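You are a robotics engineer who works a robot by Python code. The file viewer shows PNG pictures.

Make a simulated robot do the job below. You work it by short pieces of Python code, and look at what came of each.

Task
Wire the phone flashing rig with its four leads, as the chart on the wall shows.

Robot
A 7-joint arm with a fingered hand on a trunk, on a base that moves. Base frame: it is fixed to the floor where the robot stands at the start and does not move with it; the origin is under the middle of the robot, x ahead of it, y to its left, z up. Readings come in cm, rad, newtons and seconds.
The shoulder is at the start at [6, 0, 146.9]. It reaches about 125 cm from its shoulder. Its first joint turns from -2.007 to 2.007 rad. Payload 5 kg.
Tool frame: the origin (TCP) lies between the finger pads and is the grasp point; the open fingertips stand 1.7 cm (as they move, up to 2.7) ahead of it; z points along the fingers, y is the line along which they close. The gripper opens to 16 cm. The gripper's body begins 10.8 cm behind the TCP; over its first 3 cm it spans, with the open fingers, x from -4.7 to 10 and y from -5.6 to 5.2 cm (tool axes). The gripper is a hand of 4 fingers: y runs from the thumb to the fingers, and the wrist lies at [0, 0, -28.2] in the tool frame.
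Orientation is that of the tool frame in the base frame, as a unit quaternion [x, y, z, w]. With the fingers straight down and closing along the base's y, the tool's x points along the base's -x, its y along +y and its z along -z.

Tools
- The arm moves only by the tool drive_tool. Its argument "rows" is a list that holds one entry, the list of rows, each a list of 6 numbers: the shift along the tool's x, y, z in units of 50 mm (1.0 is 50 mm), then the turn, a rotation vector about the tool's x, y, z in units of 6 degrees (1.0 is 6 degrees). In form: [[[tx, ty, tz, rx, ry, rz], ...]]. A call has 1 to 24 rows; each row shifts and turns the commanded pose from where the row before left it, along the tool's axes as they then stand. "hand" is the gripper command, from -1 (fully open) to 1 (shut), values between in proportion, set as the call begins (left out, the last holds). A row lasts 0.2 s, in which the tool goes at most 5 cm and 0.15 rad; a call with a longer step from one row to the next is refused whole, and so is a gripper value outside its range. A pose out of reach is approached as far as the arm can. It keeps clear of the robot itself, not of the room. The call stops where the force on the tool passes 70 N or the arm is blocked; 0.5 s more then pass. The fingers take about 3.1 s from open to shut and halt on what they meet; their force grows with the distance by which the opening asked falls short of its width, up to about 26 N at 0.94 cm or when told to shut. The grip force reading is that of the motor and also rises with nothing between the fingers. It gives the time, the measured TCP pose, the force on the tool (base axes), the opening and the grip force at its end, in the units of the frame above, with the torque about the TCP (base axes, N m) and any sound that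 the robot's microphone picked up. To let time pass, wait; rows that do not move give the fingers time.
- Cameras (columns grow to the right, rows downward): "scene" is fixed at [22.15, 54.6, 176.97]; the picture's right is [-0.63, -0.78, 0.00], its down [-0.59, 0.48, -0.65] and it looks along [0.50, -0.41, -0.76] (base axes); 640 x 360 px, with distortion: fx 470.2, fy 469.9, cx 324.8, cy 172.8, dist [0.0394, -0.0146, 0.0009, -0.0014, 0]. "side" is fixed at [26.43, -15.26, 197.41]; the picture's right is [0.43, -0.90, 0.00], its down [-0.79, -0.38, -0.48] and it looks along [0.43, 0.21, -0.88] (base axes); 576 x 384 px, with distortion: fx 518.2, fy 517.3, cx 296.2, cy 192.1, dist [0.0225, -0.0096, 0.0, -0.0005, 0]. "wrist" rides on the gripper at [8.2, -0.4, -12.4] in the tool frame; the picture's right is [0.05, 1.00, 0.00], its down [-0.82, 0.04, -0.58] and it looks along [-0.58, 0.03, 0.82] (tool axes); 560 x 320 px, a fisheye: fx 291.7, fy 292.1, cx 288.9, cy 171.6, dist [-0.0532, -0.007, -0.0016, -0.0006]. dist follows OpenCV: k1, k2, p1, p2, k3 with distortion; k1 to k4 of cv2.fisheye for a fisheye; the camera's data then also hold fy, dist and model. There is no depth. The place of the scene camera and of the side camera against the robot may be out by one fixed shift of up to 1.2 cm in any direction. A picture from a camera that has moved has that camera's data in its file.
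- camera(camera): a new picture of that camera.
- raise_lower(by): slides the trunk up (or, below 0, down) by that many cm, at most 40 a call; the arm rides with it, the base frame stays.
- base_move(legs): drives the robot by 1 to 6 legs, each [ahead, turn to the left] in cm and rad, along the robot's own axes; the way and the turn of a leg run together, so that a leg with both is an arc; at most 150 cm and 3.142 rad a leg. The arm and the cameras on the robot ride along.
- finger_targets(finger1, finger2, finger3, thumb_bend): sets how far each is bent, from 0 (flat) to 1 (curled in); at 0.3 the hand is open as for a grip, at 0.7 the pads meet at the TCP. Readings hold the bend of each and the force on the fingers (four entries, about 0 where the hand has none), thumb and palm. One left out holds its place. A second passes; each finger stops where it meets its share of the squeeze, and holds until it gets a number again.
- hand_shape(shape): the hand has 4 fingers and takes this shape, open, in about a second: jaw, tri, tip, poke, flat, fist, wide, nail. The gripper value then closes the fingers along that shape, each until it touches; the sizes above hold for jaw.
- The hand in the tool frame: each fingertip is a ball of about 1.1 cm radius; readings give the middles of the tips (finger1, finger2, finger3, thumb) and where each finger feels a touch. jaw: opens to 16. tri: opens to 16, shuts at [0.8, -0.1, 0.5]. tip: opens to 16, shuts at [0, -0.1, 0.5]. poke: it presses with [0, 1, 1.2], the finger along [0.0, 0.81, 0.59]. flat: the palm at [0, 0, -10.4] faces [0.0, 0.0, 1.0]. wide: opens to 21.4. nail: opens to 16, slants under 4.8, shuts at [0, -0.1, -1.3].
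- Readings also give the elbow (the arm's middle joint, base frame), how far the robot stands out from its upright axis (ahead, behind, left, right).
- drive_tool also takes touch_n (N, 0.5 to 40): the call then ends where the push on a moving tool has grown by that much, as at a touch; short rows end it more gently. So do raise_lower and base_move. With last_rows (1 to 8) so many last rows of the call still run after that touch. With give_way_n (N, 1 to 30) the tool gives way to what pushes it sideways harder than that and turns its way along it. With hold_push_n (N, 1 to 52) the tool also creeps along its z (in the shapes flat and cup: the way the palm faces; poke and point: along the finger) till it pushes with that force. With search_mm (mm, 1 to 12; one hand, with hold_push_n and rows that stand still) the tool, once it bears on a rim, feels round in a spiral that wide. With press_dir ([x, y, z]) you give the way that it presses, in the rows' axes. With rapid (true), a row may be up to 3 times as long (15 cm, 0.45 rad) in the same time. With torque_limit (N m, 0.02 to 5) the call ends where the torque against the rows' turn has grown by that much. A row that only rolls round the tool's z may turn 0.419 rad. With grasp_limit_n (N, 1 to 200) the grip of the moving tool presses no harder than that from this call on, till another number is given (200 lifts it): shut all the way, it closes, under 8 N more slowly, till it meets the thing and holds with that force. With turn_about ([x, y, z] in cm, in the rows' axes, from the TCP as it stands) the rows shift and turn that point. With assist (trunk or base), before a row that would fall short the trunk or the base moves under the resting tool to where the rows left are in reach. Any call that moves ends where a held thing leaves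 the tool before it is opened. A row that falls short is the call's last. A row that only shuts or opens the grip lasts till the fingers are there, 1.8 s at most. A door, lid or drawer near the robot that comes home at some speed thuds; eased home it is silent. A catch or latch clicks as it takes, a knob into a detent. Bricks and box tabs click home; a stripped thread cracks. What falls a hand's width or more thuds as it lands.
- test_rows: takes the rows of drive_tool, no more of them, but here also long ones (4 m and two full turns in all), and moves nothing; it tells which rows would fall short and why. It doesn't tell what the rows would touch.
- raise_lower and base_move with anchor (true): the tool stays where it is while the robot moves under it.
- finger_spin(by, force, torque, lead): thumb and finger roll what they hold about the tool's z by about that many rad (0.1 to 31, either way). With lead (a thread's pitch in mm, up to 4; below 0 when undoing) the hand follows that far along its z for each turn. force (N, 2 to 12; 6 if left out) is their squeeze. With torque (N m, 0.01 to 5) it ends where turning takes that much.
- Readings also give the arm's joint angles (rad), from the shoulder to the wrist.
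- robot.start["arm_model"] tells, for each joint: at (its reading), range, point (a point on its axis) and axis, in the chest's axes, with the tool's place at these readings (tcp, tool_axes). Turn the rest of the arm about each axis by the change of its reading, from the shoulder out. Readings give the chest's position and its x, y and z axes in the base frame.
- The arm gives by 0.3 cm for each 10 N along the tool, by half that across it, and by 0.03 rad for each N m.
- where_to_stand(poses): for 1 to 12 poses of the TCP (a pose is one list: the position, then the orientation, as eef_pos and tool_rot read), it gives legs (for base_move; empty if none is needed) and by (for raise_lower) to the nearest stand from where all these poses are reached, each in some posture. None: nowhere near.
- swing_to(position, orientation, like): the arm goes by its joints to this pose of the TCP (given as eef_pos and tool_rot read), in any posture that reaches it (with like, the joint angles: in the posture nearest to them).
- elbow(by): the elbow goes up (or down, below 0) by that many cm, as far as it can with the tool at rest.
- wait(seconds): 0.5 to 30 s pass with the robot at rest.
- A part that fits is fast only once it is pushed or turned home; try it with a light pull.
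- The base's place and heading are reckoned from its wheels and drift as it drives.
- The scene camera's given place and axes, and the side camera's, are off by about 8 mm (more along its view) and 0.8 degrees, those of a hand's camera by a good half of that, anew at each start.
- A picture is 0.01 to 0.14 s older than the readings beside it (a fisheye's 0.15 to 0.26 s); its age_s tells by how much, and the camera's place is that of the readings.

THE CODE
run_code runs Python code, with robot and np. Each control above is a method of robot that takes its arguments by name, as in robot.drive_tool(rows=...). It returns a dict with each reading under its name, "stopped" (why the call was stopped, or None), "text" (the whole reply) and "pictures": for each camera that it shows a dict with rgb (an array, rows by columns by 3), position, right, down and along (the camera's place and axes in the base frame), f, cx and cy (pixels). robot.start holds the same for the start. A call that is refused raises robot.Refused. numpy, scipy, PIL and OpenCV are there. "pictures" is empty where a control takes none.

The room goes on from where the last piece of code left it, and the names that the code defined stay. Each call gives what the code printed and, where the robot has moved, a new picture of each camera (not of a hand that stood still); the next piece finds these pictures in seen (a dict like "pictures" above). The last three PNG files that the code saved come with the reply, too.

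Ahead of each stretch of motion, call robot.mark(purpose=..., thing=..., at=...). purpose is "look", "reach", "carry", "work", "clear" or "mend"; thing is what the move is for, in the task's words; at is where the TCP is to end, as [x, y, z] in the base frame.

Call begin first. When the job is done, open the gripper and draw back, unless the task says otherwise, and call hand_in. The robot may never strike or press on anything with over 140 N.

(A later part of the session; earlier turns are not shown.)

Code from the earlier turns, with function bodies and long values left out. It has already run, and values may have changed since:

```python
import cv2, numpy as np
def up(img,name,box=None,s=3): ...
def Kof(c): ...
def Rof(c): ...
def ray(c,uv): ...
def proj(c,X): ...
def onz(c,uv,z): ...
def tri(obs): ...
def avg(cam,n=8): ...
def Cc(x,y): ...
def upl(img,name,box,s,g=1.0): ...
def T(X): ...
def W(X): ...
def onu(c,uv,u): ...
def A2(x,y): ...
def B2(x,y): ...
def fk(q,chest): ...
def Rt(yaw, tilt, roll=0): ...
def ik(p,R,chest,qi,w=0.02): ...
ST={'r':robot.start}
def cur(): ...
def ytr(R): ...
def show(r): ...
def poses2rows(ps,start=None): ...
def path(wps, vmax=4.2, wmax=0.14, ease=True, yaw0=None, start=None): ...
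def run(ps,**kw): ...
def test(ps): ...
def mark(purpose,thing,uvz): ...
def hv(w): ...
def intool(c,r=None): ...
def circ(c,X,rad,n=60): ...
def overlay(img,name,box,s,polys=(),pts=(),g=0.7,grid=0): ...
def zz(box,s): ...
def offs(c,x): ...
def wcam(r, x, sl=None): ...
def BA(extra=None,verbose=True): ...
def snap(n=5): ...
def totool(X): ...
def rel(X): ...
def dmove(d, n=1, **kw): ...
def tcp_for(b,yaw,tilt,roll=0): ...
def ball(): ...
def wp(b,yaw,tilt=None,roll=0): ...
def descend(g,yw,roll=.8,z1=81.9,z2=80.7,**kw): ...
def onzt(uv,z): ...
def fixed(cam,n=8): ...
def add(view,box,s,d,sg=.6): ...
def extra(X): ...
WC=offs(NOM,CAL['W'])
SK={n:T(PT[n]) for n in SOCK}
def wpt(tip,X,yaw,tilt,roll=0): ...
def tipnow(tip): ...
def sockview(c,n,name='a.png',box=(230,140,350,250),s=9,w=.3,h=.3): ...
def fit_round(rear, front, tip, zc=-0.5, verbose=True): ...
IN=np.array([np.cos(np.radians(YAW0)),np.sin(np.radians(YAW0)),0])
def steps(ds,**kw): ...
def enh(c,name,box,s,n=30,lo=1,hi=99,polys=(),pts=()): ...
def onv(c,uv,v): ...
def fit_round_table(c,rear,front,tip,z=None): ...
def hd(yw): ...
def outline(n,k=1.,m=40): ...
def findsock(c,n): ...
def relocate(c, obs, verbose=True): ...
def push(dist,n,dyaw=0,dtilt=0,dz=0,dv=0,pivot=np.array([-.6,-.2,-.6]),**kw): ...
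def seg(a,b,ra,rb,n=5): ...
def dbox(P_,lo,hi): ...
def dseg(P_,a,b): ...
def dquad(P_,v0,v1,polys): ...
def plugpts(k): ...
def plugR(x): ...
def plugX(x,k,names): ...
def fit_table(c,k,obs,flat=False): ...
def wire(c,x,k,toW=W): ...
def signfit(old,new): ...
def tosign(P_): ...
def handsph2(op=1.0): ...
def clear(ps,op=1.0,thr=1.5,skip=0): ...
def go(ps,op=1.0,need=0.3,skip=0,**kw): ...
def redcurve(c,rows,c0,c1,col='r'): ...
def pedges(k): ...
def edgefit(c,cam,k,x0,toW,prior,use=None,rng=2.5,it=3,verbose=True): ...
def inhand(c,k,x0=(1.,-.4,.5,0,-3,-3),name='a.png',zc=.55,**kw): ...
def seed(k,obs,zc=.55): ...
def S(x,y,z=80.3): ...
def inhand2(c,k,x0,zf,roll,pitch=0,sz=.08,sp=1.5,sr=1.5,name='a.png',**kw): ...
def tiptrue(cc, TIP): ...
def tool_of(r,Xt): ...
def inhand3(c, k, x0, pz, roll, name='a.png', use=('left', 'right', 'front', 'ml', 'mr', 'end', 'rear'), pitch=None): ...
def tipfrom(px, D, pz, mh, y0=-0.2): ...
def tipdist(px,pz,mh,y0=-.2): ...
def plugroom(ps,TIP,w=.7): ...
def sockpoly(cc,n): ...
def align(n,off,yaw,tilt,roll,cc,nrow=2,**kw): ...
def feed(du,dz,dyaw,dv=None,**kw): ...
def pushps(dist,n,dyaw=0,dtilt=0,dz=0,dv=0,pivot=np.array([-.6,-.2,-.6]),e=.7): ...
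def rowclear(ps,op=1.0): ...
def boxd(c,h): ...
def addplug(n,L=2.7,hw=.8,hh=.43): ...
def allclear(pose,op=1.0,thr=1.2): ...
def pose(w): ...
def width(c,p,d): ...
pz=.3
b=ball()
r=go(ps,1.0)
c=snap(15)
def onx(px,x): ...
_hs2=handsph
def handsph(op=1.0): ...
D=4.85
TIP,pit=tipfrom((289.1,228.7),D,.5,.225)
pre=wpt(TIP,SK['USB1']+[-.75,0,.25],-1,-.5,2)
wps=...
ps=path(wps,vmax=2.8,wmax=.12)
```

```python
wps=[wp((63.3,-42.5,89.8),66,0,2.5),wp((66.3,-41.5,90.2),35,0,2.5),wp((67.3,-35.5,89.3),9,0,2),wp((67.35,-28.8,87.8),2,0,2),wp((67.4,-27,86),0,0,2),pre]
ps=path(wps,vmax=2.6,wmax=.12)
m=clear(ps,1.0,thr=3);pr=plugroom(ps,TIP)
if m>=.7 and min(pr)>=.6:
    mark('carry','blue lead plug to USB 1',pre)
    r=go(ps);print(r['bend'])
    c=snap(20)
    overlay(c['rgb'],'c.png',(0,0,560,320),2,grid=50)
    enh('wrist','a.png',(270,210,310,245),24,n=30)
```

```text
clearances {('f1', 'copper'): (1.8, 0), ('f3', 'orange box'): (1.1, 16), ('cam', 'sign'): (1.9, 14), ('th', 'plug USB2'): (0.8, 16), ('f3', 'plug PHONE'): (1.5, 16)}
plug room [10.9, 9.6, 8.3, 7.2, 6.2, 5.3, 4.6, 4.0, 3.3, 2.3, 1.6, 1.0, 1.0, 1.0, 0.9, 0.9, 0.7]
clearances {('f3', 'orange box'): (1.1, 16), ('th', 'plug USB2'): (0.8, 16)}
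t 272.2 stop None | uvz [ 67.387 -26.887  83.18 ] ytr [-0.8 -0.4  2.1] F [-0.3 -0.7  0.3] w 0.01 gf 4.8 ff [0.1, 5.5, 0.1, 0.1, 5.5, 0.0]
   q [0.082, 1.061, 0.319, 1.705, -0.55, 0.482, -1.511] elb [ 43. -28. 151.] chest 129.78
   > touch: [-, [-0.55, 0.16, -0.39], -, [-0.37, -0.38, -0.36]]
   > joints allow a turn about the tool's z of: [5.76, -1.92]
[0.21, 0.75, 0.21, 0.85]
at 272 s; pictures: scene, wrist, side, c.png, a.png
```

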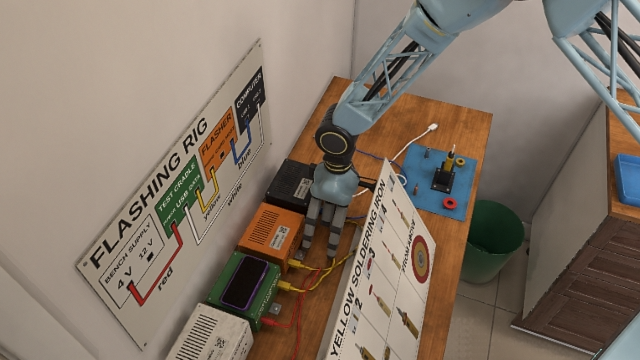

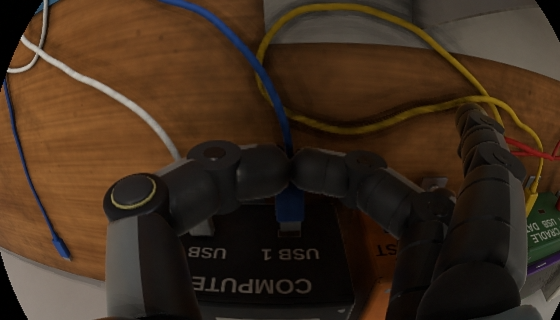

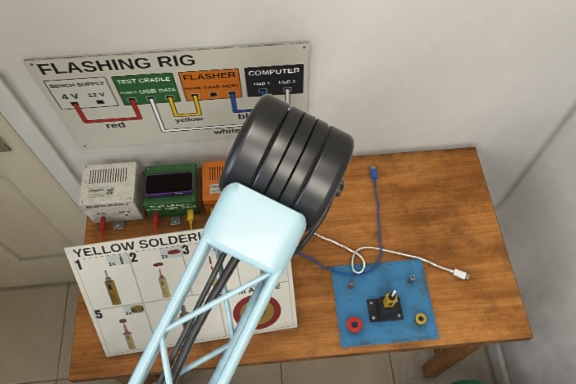

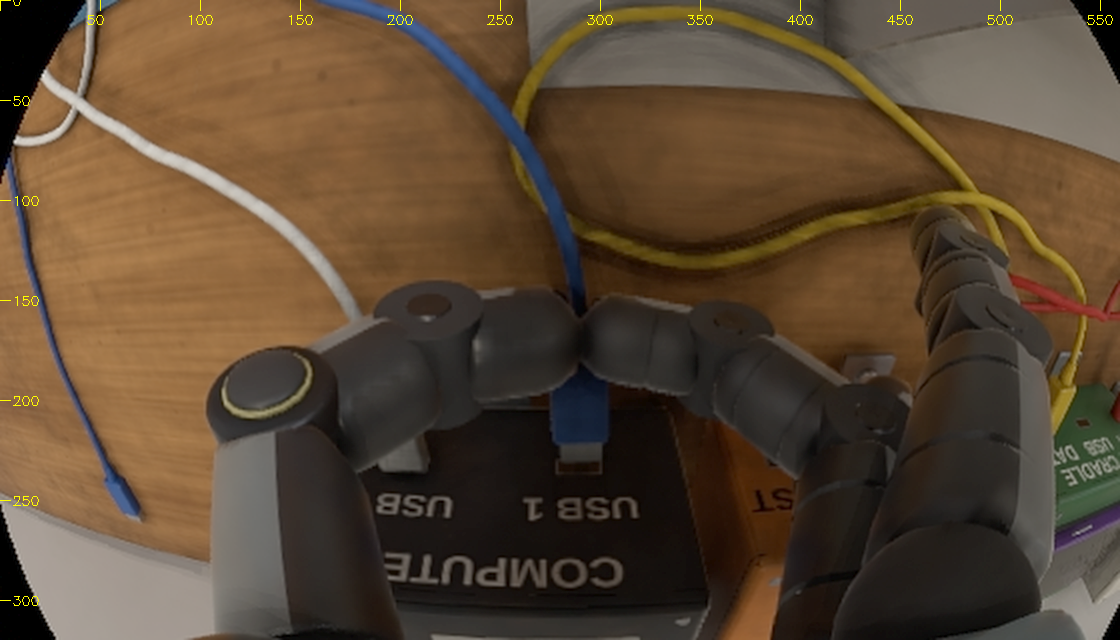

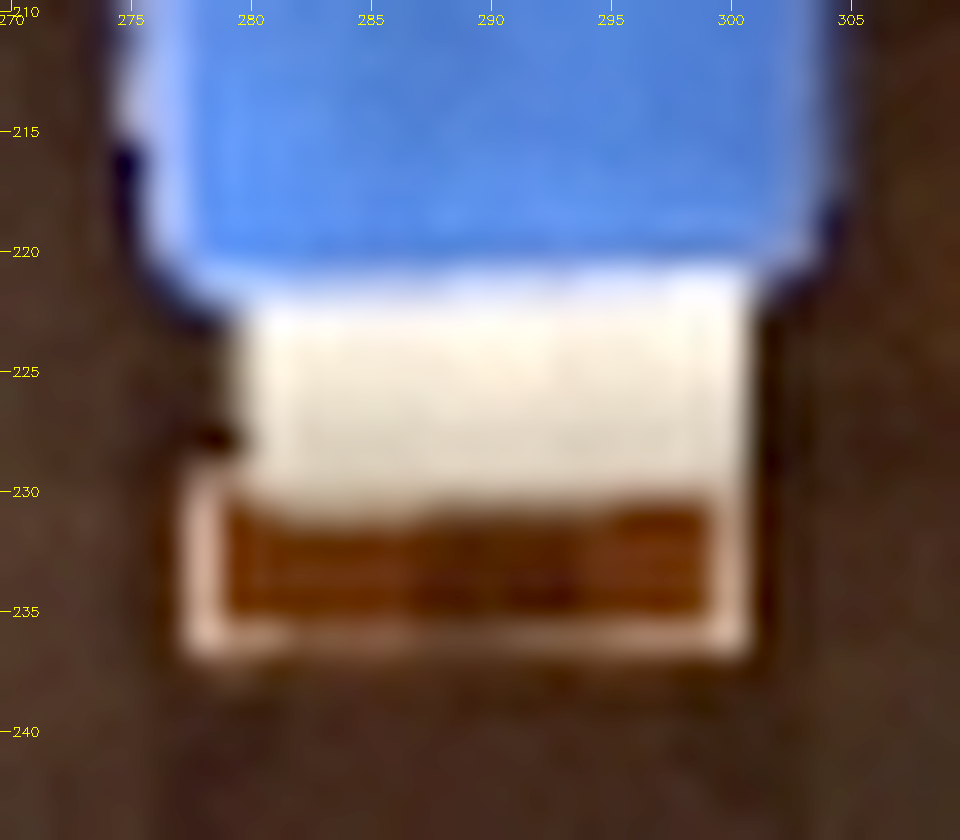

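```python
TIP,pit=tipfrom((290.2,230.6),D,.5,.225);print(TIP,pit)
o=findsock(c,'USB1');print(o,proj(c,W(SK['USB1'])))
sh,cc=relocate(c,{'USB1':o[0]})
print(tiptrue(cc,TIP)-SK['USB1'], tipnow(TIP)-SK['USB1'])
def plugdir(pz=.5):
    ax=T(cur()[1]@(TIP-np.array([0,-.15,-pz])));print('plug yaw,pitch',np.degrees(np.arctan2(ax[1],ax[0])).round(1),np.degrees(np.arcsin(ax[2]/np.linalg.norm(ax))).round(1))
plugdir()
s=fixed('side',16)
overlay(s['rgb'],'a.png',(290,150,490,310),5,grid=10)
for yaw in(-2,-1,0):
    print(yaw,allclear(pose(wpt(TIP,SK['USB1']+[0,0,0],yaw,-1,2)),.5,.8),allclear(pose(wpt(TIP,SK['USB1']+[.35,0,0],yaw+1.5,-1,2)),.5,.8))
```

```text
[-4.821  0.269 -0.581] 0.9609709307960543
(array([288.862, 232.711]), np.float64(0.6145455011586156)) [288.752 232.852]
shift [ 0.005 -0.005  0.005  0.    -0.007 -0.004] res [[-0.0, 0.0]]
[-0.905  0.037  0.451] [-0.912  0.044  0.445]
plug yaw,pitch 4.1 0.8
-2 {('th', 'plug USB2'): 0.43, ('f3', 'orange box'): 0.18} {('th', 'plug USB2'): 0.23, ('f3', 'orange box'): 0.04}
-1 {('th', 'plug USB2'): 0.35, ('f3', 'orange box'): 0.32} {('th', 'plug USB2'): 0.16, ('f3', 'orange box'): 0.18}
0 {('th', 'plug USB2'): 0.28, ('f3', 'orange box'): 0.46} {('th', 'plug USB2'): 0.1, ('f3', 'orange box'): 0.32}
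at 272 s; pictures: a.png
```

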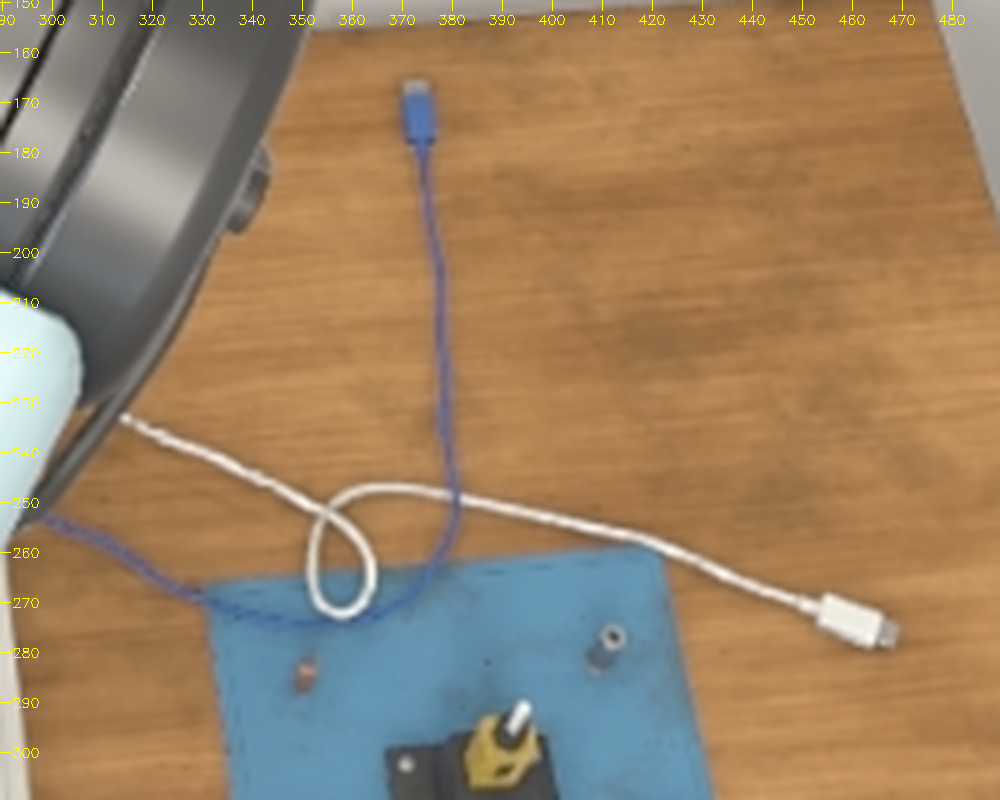

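```python
mark('work','blue lead plug into USB 1',SK['USB1']+[-4,0,-.4])
align('USB1',[-.35,0,.14],-1.8,-1,2.2,cc,touch_n=5)
c=snap(20)
o=findsock(c,'USB1');print(o)
sh,cc=relocate(c,{'USB1':o[0]})
print(tiptrue(cc,TIP)-SK['USB1'], tipnow(TIP)-SK['USB1'])
enh('wrist','a.png',(270,210,310,245),24,n=30,polys=[sockpoly(cc,'USB1')])
```

```text
clearances {('th', 'plug USB2'): (0.4, 1), ('f3', 'orange box'): (0.6, 1), ('f3', 'plug PHONE'): (1.4, 1)}
t 273.2 stop None | uvz [ 68.153 -26.713  82.88 ] ytr [-2.1 -0.7  2.2] F [ 0.  -0.1  0.6] w 0.01 gf 5.5 ff [0.0, 5.4, 0.1, 0.0, 5.6, 0.0]
   q [0.072, 1.072, 0.314, 1.682, -0.539, 0.499, -1.494] elb [ 43. -28. 150.] chest 129.78
   > touch: [-, [-0.56, 0.21, -0.41], -, [-0.41, -0.4, -0.4]]
   > joints allow a turn about the tool's z of: [5.76, -1.92]
(array([288.975, 233.393]), np.float64(0.32839932540381556))
shift [-0.169 -0.026 -0.178 -0.127  0.174 -0.012] res [[-0.0, -0.1]]
[-0.355  0.076 -0.11 ] [-0.14   0.108  0.115]
at 273 s; pictures: scene, wrist, side, a.png
```

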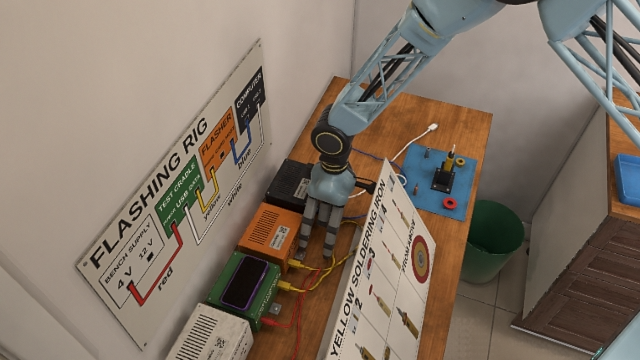

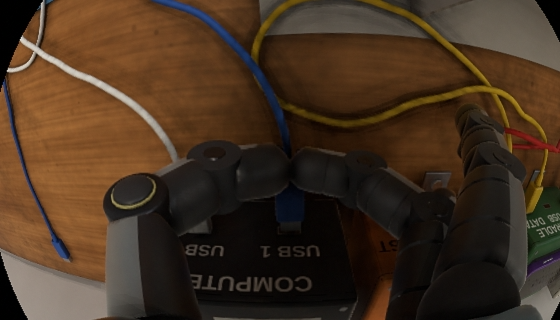

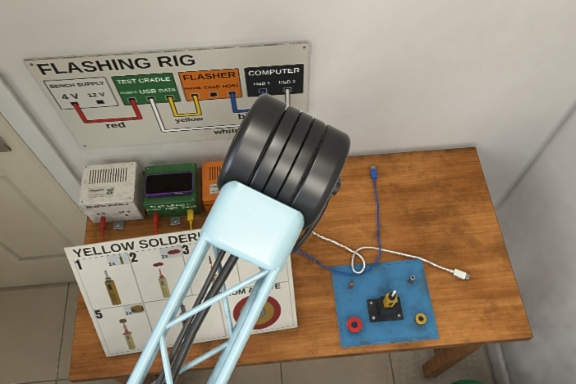

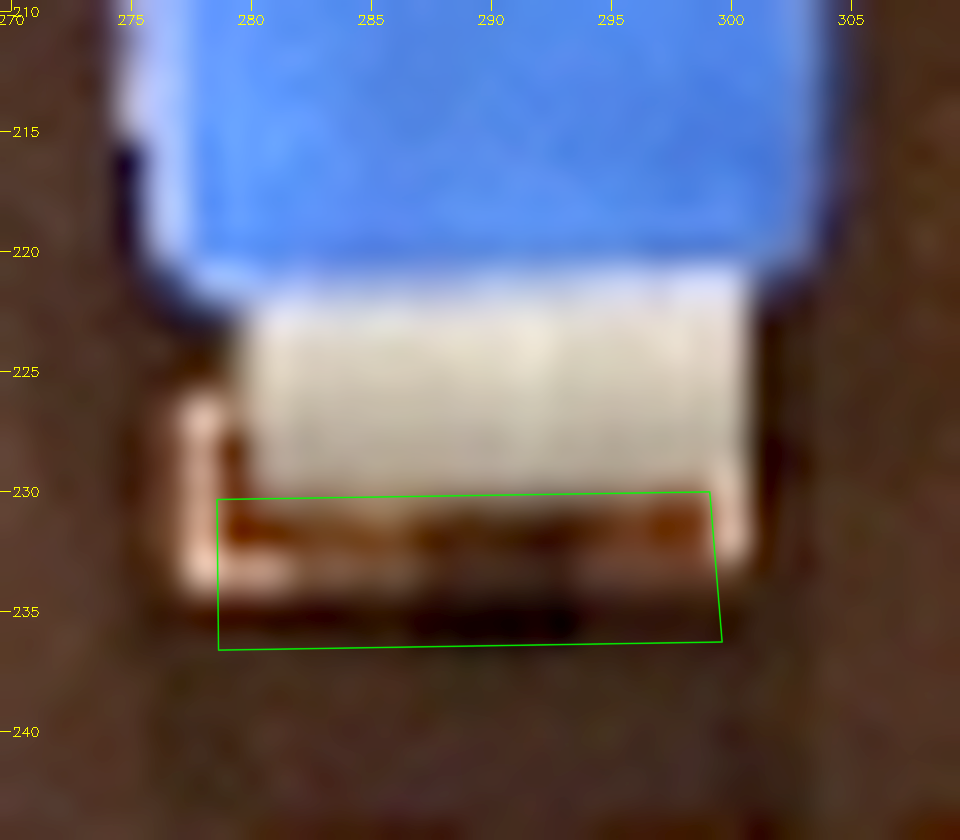

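```python
sh,cc=relocate(c,{'USB1':np.array([288.9,229.3])})
print(tiptrue(cc,TIP)-SK['USB1'], tipnow(TIP)-SK['USB1']);plugdir()
print(sockpoly(cc,'USB1').round(1))
```

```text
shift [-0.034 -0.025 -0.036 -0.036  0.029 -0.015] res [[-0.0, -0.0]]
[-0.183  0.076  0.069] [-0.14   0.108  0.115]
plug yaw,pitch 2.8 0.4
[[299.5 232.2]
 [299.  226. ]
 [278.5 226.3]
 [278.5 232.5]
 [299.5 232.2]]
at 273 s; pictures: none, as the robot has not moved
```

```python
feed([.06,.17,.29,.41,.52,.62],[-.04,-.06,-.07,-.08,-.08,-.08],[.2,.5,.9,1.4,2.0,2.6],dv=[-.07,-.08,-.08,-.07,-.05,-.02],touch_n=5)
c=snap(20)
print(tipnow(TIP)-SK['USB1'])
enh('wrist','a.png',(265,195,315,245),18,n=30,polys=[sockpoly(c,'USB1')])
```

```text
clearances {('th', 'plug USB2'): (-0.1, 4), ('f3', 'orange box'): (0.1, 5), ('f3', 'plug PHONE'): (1.3, 0)}
-0.1
t 275.0 stop None | uvz [ 68.499 -26.952  82.62 ] ytr [ 0.6 -1.1  2.2] F [-3.2 -0.9 -0.7] w 0.01 gf 5.2 ff [0.0, 6.0, 0.0, 0.0, 5.9, 0.0]
   q [0.077, 1.086, 0.328, 1.658, -0.553, 0.522, -1.534] elb [ 44. -28. 149.] chest 129.78
   > touch: [-, [-0.52, 0.2, -0.4], -, [-0.47, -0.44, -0.39]]
   > joints allow a turn about the tool's z of: [5.76, -1.92]
[ 0.2    0.099 -0.171]
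at 275 s; pictures: scene, wrist, side, a.png
```

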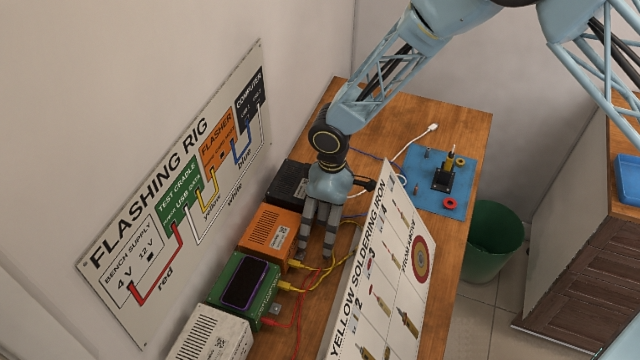

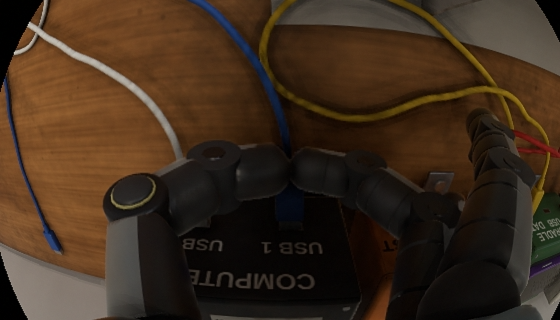

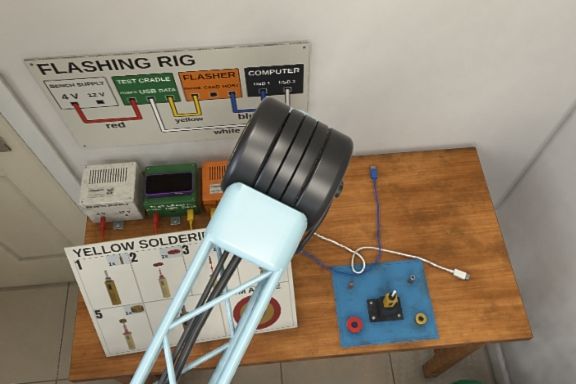

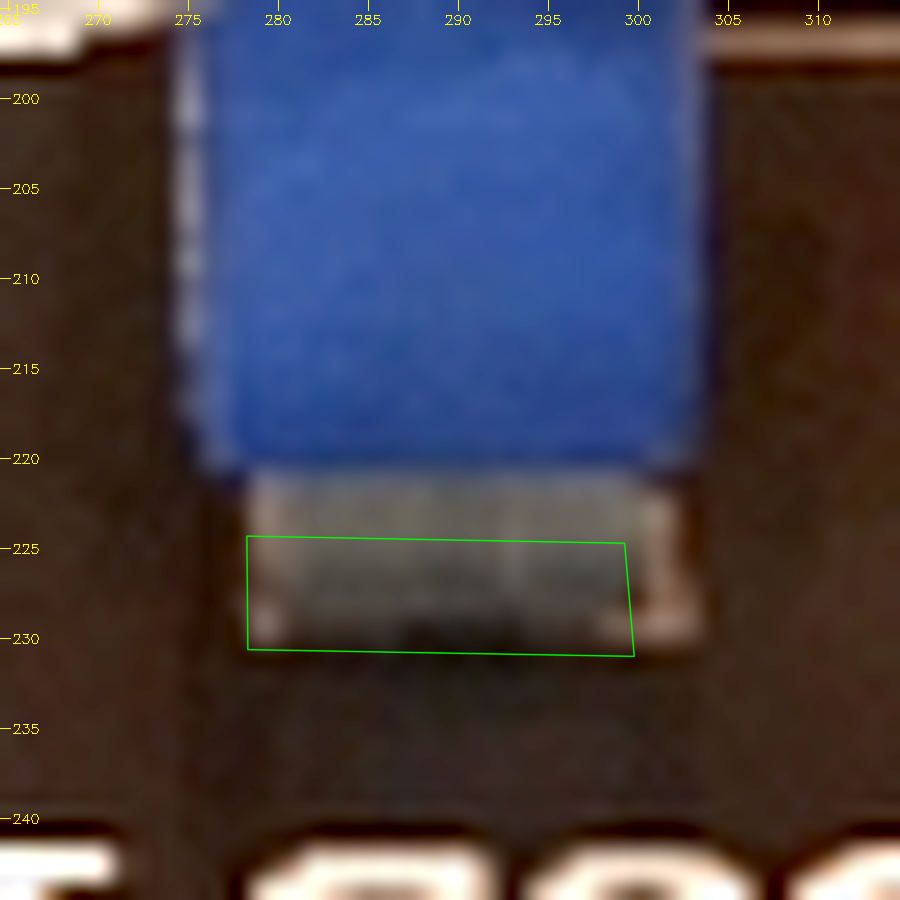

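```python
def pushps(dist,n,dyaw=0,dtilt=0,dz=0,dv=0,droll=0,pivot=np.array([-.6,-.2,-.6]),e=.7):
    p,R=cur();y=ytr(R);c0=p+R@pivot;ps=[]
    for i in range(1,n+1):
        f=i/n;g=f**e;R2=Rt(y[0]+dyaw*g,y[1]+dtilt*g,y[2]+droll*g);ps.append((c0+W(IN*dist*f+np.array([0,dv*f,dz*g]))-R2@pivot,R2))
    return ps
print(allclear(cur(),.3,.7))
for dy,dt,dr in((5,2,0),(4,3,-1),(4,5,-2),(5,5,-2)):
    ps=pushps(1.4,10,dy,dt,.1,.2,dr);print(dy,dt,dr,allclear(ps[5],.3,.7),allclear(ps[7],.3,.7))
```

```text
{('th', 'plug USB2'): 0.25, ('f3', 'orange box'): 0.27}
5 2 0 {('th', 'plug USB2'): 0.07, ('f3', 'orange box'): 0.07} {('th', 'plug USB2'): -0.07, ('f3', 'orange box'): -0.07}
4 3 -1 {('th', 'plug USB2'): 0.15, ('f3', 'orange box'): 0.01} {('th', 'plug USB2'): 0.01, ('f3', 'orange box'): -0.14}
4 5 -2 {('th', 'plug USB2'): 0.19, ('f3', 'orange box'): 0.1} {('th', 'plug USB2'): 0.07, ('f3', 'orange box'): -0.05}
5 5 -2 {('th', 'plug USB2'): 0.16, ('f3', 'orange box'): 0.21} {('th', 'plug USB2'): 0.04, ('f3', 'orange box'): 0.11}
at 275 s; pictures: none, as the robot has not moved
```

```python
r=run(pushps(1.4,10,5,5,.1,.2,-2),touch_n=12)
print(tipnow(TIP)-SK['USB1'],ball())
enh('wrist','a.png',(255,165,325,245),12,n=20)
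```

```text
t 277.7 stop stopped in row 10: the force on the tool changed by as much as was asked; the commanded pose now lies on the row's line, as far along as the tool got | uvz [ 69.386 -26.966  82.75 ] ytr [5.1 3.5 0.4] F [-5.2 -1.   0.3] w 0.01 gf 5.3 ff [0.0, 7.2, 0.0, 0.1, 8.6, 0.0]
   q [0.068, 1.065, 0.307, 1.707, -0.609, 0.408, -1.55] elb [ 44. -28. 150.] chest 129.78
   > touch: [-, [-0.29, 0.03, -0.38], -, [-0.79, -0.63, -0.5]]
   > joints allow a turn about the tool's z of: [5.934, -1.92]
   > heard: snap
   > stopped in row 10: the force on the tool changed by as much as was asked; the commanded pose now lies on the row's line, as far along as the tool got
[0.994 0.467 0.334] [ 69.316 -27.082  84.047]
at 278 s; pictures: scene, wrist, side, a.png
```

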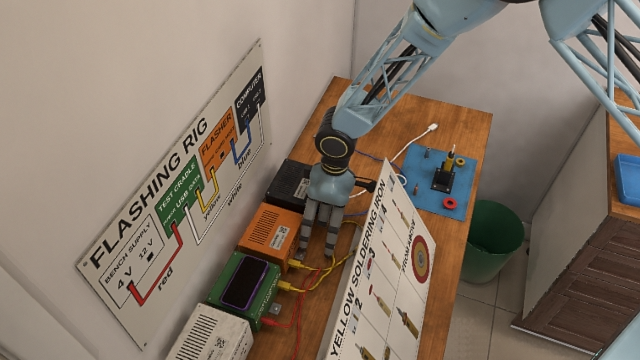

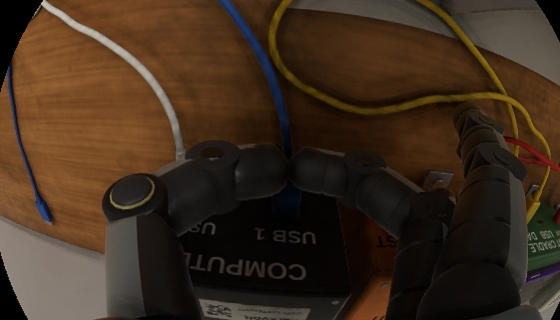

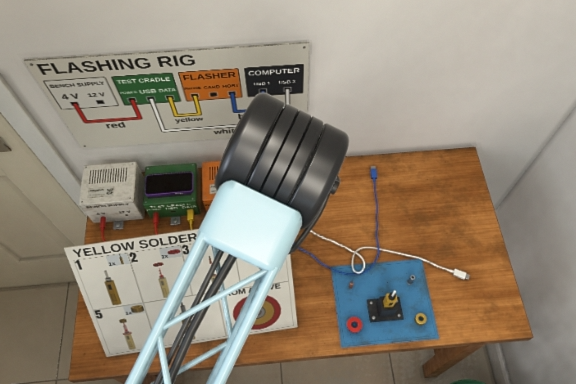

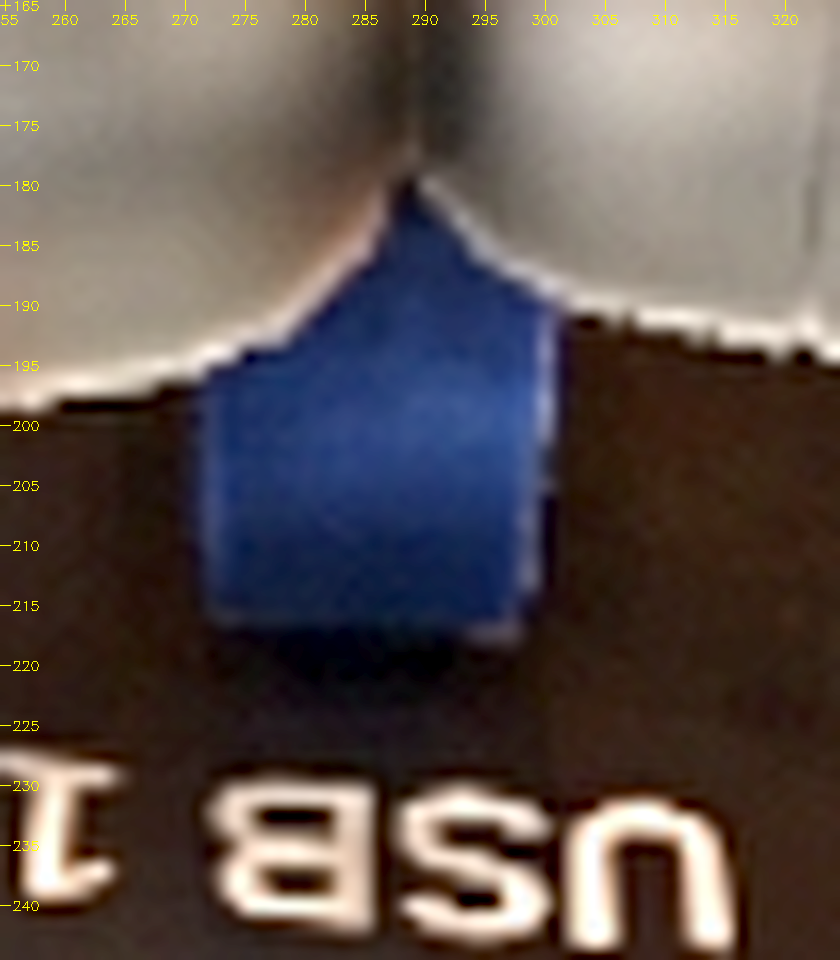

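```python
mark('work','light pull on the blue plug in USB 1',ball()+[-.7,0,-1.3])
r=steps([[-.2,0,0],[-.2,0,0],[-.15,0,0],[-.15,0,0],[0,0,0],[0,0,0]])
print(ball())
enh('wrist','a.png',(255,165,325,245),12,n=20)
s=fixed('side',20)
overlay(s['rgb'],'b.png',(355,158,395,198),20,grid=5)
```

```text
t 279.3 stop None | uvz [ 68.853 -26.767  82.89 ] ytr [5.2 3.5 0.5] F [4.4 0.7 0.2] w 0.01 gf 5.1 ff [0.0, 2.6, 0.0, 0.0, 3.0, 0.0]
   q [0.068, 1.058, 0.302, 1.724, -0.613, 0.396, -1.546] elb [ 43. -28. 151.] chest 129.78
   > mean force: [3.52, 2.16, 0.11]
   > touch: [-, [-0.56, 0.0, -0.33], -, [-0.58, -0.35, -0.33]]
   > joints allow a turn about the tool's z of: [5.934, -1.92]
[ 68.783 -26.886  84.187]
at 279 s; pictures: scene, wrist, side, a.png, b.png
```

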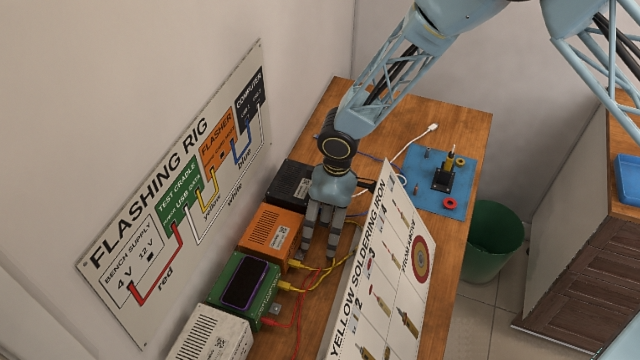

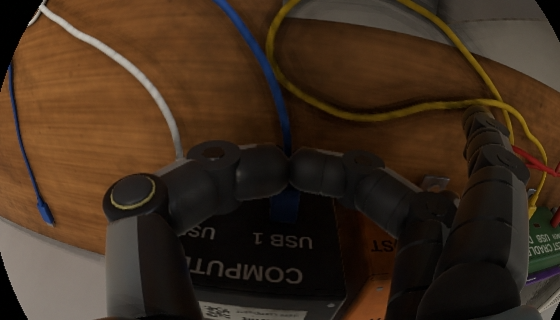

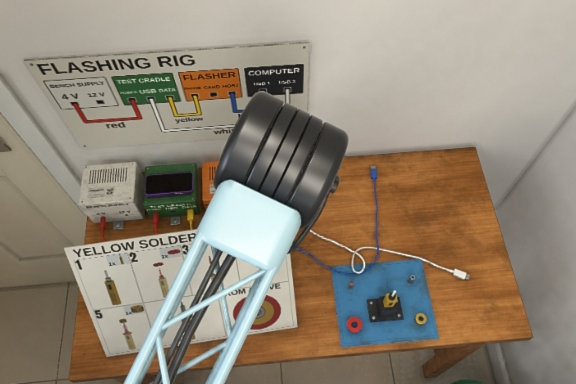

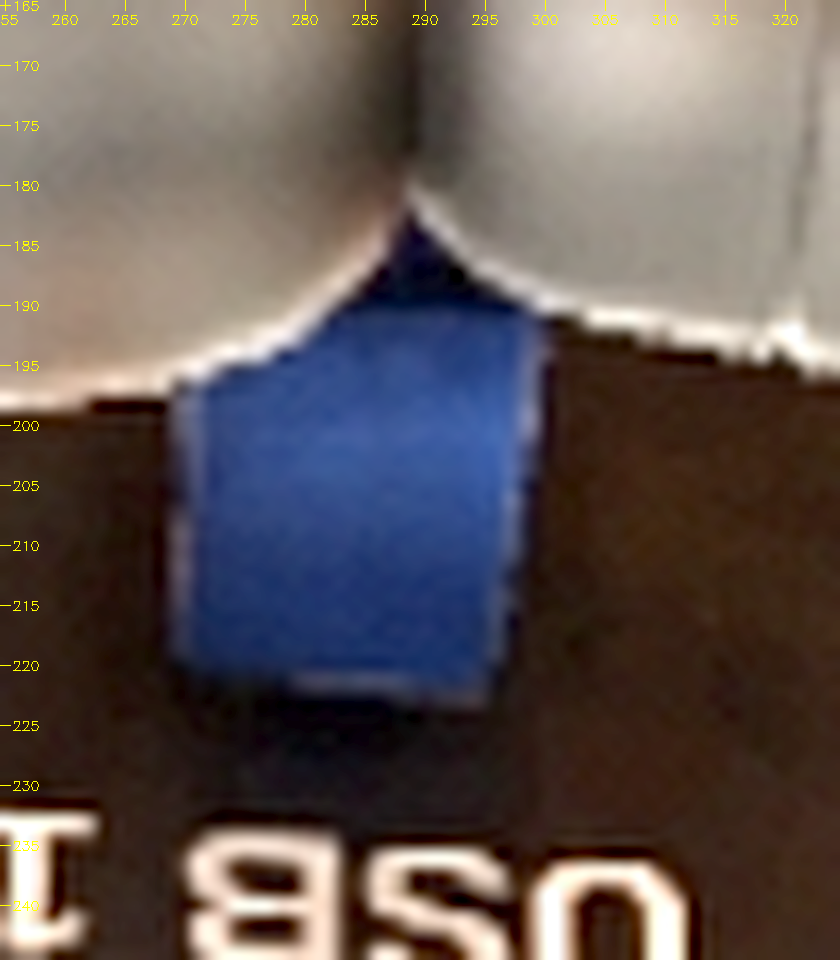

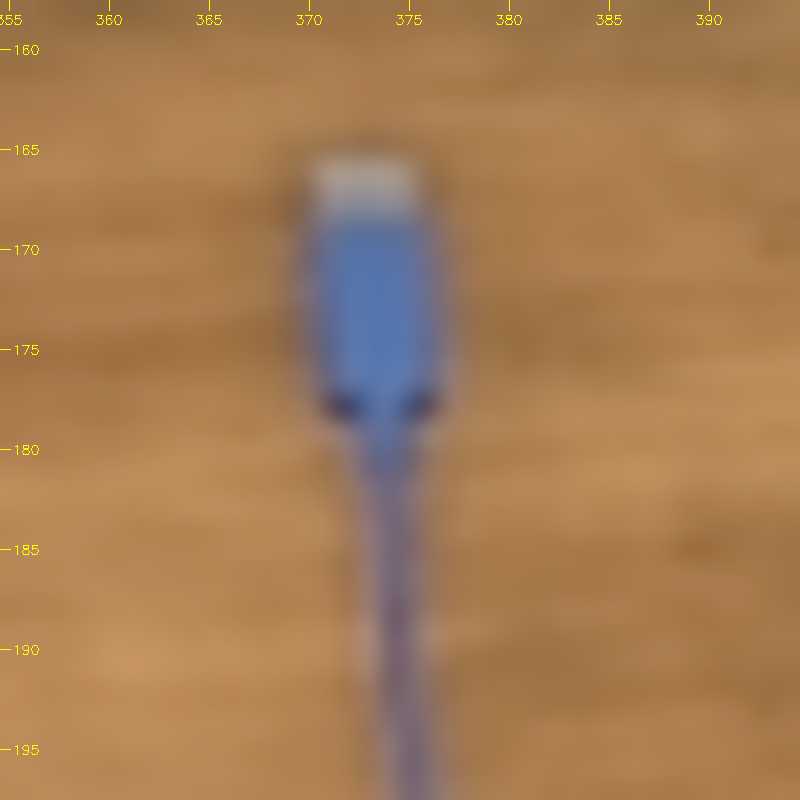

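```python
addplug('USB1')
A_=T(onz(s,(373.6,177),80.85));B_=T(onz(s,(373,168.3),80.85));print(A_,B_,np.degrees(np.arctan2(*(B_-A_)[1::-1])))
hd_=np.arctan2(*(B_-A_)[1::-1]);pin=A_[:2]-1.05*np.array([np.cos(hd_),np.sin(hd_)]);print(pin)
b=ball()
wps=[wp(b+[-.1,0,3.2],5,1,1),wp((69.5,-32,91.5),4,0,2),wp((73,-42,92.5),3,0,3),wp((77,-51.5,90.5),2,0,3.5),wp((pin[0]-.3,pin[1],86.2),2,0,3.5)]
ps=path(wps,vmax=3.8,wmax=.13)
print(len(ps));clear(ps,1.7,thr=3);test(ps+[pose(wp((*pin,81.5),2,0,3.5))])
print(allclear(pose(wp((*pin,81.5),2,0,3.5)),1.2,3))
```

```text
[ 79.951 -52.671  80.85 ] [ 82.582 -52.911  80.85 ] -5.194126018146346
[ 78.905 -52.576]
11
clearances {('f2', 'plug USB1'): (1.8, 0), ('th', 'black box'): (2.4, 0), ('th', 'plug USB2'): (0.6, 0), ('th', 'plug USB1'): (1.8, 0), ('f3', 'orange box'): (0.9, 1), ('f3', 'plug PHONE'): (1.4, 0), ('cam', 'sign'): (2.3, 1), ('f3', 'black box'): (1.3, 3), ('f1', 'black box'): (2.1, 7), ('palm', 'wall'): (1.4, 10)}
12 rows
every row is in reach
fingertips at the last pose, as now bent (base frame): [[86.4, 1.9, 80.8], [94.2, -4.6, 81.3], [91.6, 5.1, 80.8], [95.3, -6.3, 81.4]]
{('f2', 'table'): 0.64, ('th', 'table'): 0.28, ('f1', 'black box'): 2.94, ('f1', 'table'): -0.26, ('f3', 'black box'): 2.73, ('f3', 'table'): -0.21, ('palm', 'wall'): 1.08}
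at 279 s; pictures: scene, wrist, side
```

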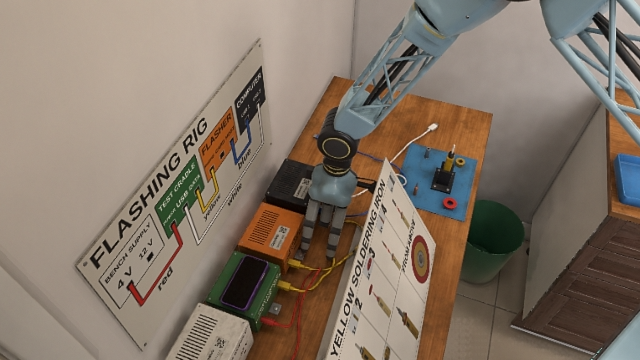

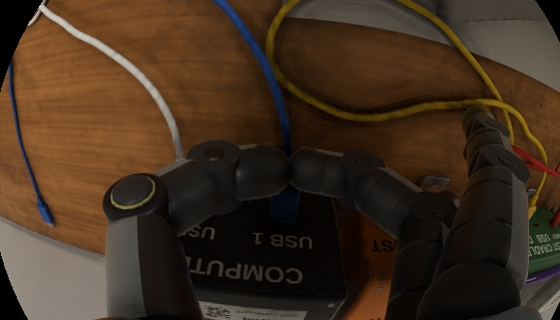

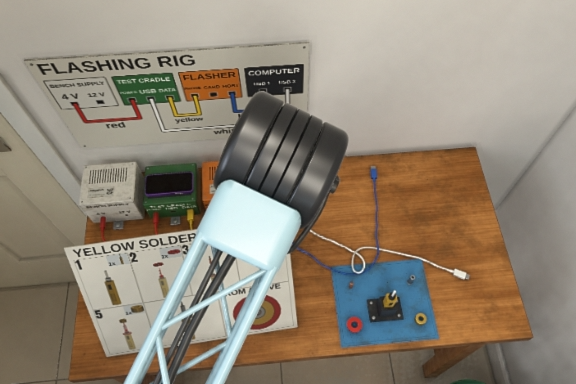

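```python
mark('clear','blue lead plug in USB 1',ball()+[0,0,2])
r=show(robot.drive_tool(rows=[[[0]*6]],hand=hv(1.4)))
print(r['bend'])
b=ball()
wps=[wp(b+[-.1,0,3.2],5,1,1),wp((69.2,-31.5,91.7),3,1,2),wp((73,-42,92.7),1,2,3),wp((77,-51.5,90.5),-2,2,3.5),wp((pin[0]-.3,pin[1],86.0),-3,2,3.5)]
mark('reach','other blue lead plug',wps[-1])
ps=path(wps,vmax=3.8,wmax=.13);go(ps,1.4,skip=1)
c=snap(20);overlay(c['rgb'],'c.png',(0,0,560,320),2,grid=50)
overlay(c['rgb'],'a.png',(262,115,317,195),12,grid=5,g=.6)
```

```text
t 281.1 stop None | uvz [ 68.862 -26.772  82.87 ] ytr [5.2 3.5 0.5] F [-0.1  0.6  0.3] w 1.41 gf 0.0 ff [0.0, 0.1, 0.1, 0.1, 0.0, 0.0]
   q [0.068, 1.059, 0.304, 1.723, -0.613, 0.398, -1.546] elb [ 43. -28. 151.] chest 129.78
   > mean force: [0.15, 0.09, -0.02]
   > joints allow a turn about the tool's z of: [5.934, -1.92]
[0.01, 0.71, 0.04, 0.57]
clearances {('f3', 'orange box'): (1.2, 1)}
t 283.7 stop None | uvz [ 78.341 -52.488  84.65 ] ytr [-3.   1.8  3.3] F [0.3 0.2 0. ] w 1.44 gf 0.1 ff [0.1, 0.1, 0.0, 0.0, 0.1, 0.0]
   q [0.272, 1.368, 0.457, 0.911, -0.475, 0.953, -1.932] elb [ 41. -38. 136.] chest 129.79
   > joints allow a turn about the tool's z of: [5.585, -1.222]
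at 284 s; pictures: scene, wrist, side, c.png, a.png
```

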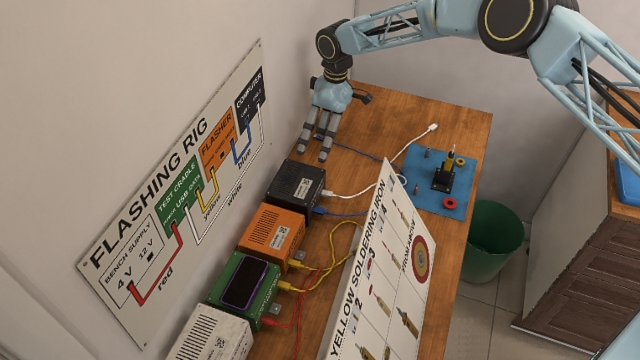

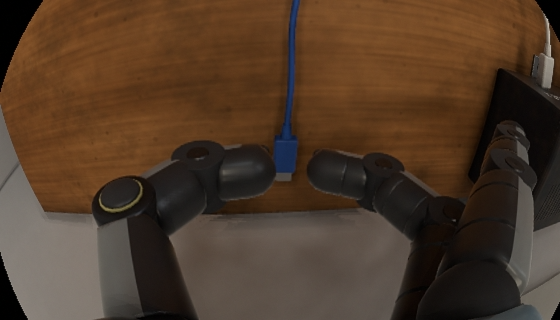

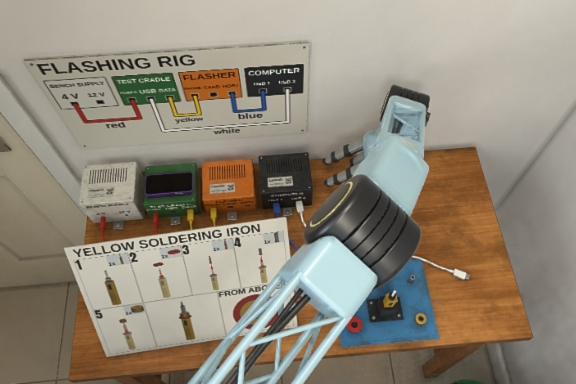

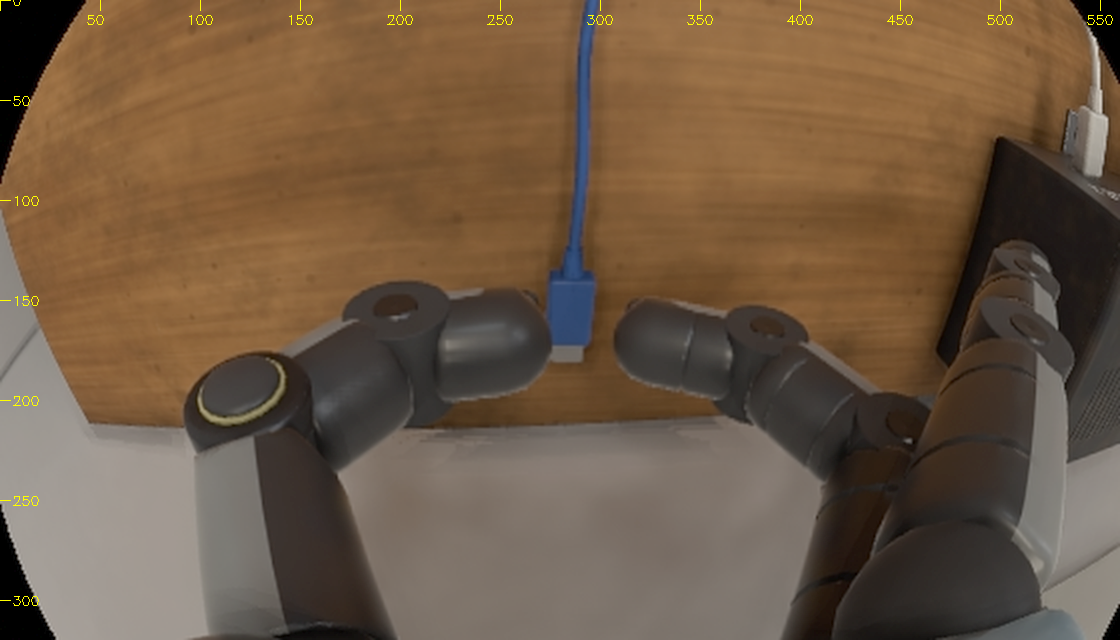

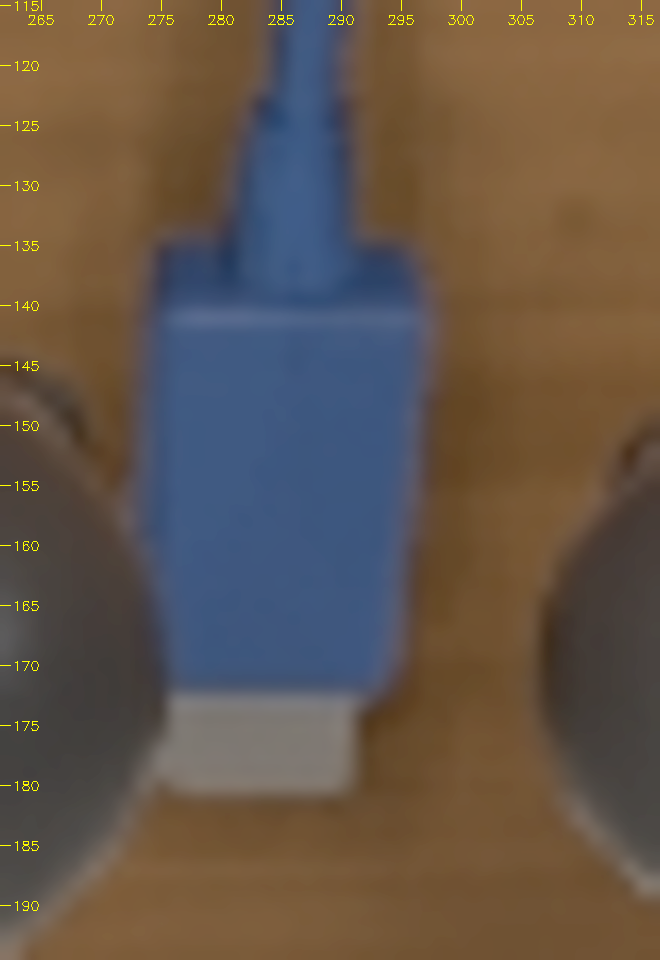

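```python
ob={'rl':(297.5,140.8),'rr':(274.2,140.6),'fl':(294.3,172.5),'fr':(272.8,172.2),'tl':(291,181),'tr':(274.3,180.8)}
x=fit_table(c,'usb',ob)
overlay(c['rgb'],'a.png',(262,115,317,195),12,wire(c,x,'usb'),grid=5,g=.6)
print('table back edge',T(onz(c,(200,213.5),80)),T(onz(c,(300,212),80)))
h=np.array([np.cos(np.radians(x[3])),np.sin(np.radians(x[3]))])
pin=x[:2]-1.07*h;print('pinch',pin,ball())
YW=x[3]+3
print(allclear(pose(wp((*pin,81.4),YW,2,3.5)),1.2,3))
```

```text
rear [ 79.597 -52.559  80.583] yaw,pitch,roll [-3.9 -3.8 -1.1] rms 0.34
table back edge [ 87.084 -59.982  80.   ] [ 87.194 -51.402  80.   ]
pinch [ 78.53  -52.486] [ 78.292 -52.661  85.941]
{('f2', 'table'): 0.54, ('th', 'table'): 0.18, ('f1', 'black box'): 2.69, ('f1', 'table'): 1.0, ('f3', 'black box'): 2.8, ('f3', 'table'): 1.31, ('palm', 'wall'): 1.88}
at 284 s; pictures: a.png
```

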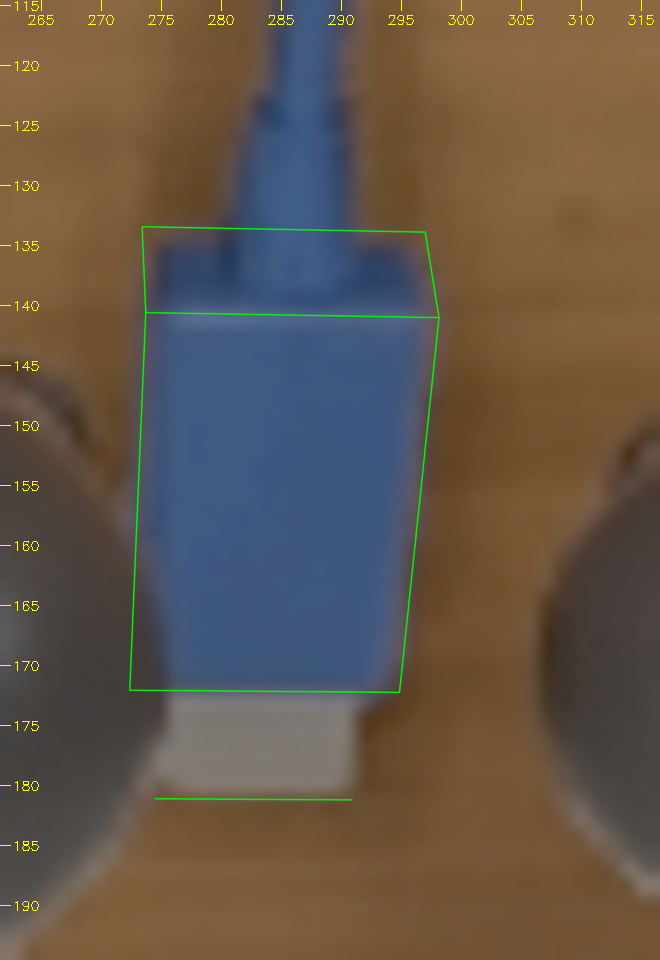

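```python
pin=pin+[.05,0]
mark('reach','other blue lead plug',(*pin,80.1))
p1=path([wp((*pin,84.3),YW,2,3.3),wp((*pin,82.0),YW,2,3.3)],vmax=1.0,wmax=.05)
p2=path([wp((*pin,81.4),YW,2,3.3)],vmax=.21,ease=False,start=p1[-1])
r=go(p1+p2,1.2,touch_n=2.5,hand=hv(1.15))
print(ball(),r['bend'])
c=snap(15)
overlay(c['rgb'],'a.png',(245,130,335,240),9,grid=10,g=.6)
```

```text
clearances {}
t 286.3 stop None | uvz [ 78.594 -52.394  80.06 ] ytr [-0.9  2.5  3.5] F [-0.3 -0.7  0.4] w 1.16 gf 0.0 ff [0.1, 0.1, 0.0, 0.0, 0.1, 0.1]
   q [0.262, 1.445, 0.457, 0.848, -0.485, 0.929, -1.977] elb [ 42. -38. 132.] chest 129.78
   > joints allow a turn about the tool's z of: [5.585, -1.222]
[ 78.535 -52.572  81.35 ] [0.01, 0.72, 0.02, 0.58]
at 286 s; pictures: scene, wrist, side, a.png
```

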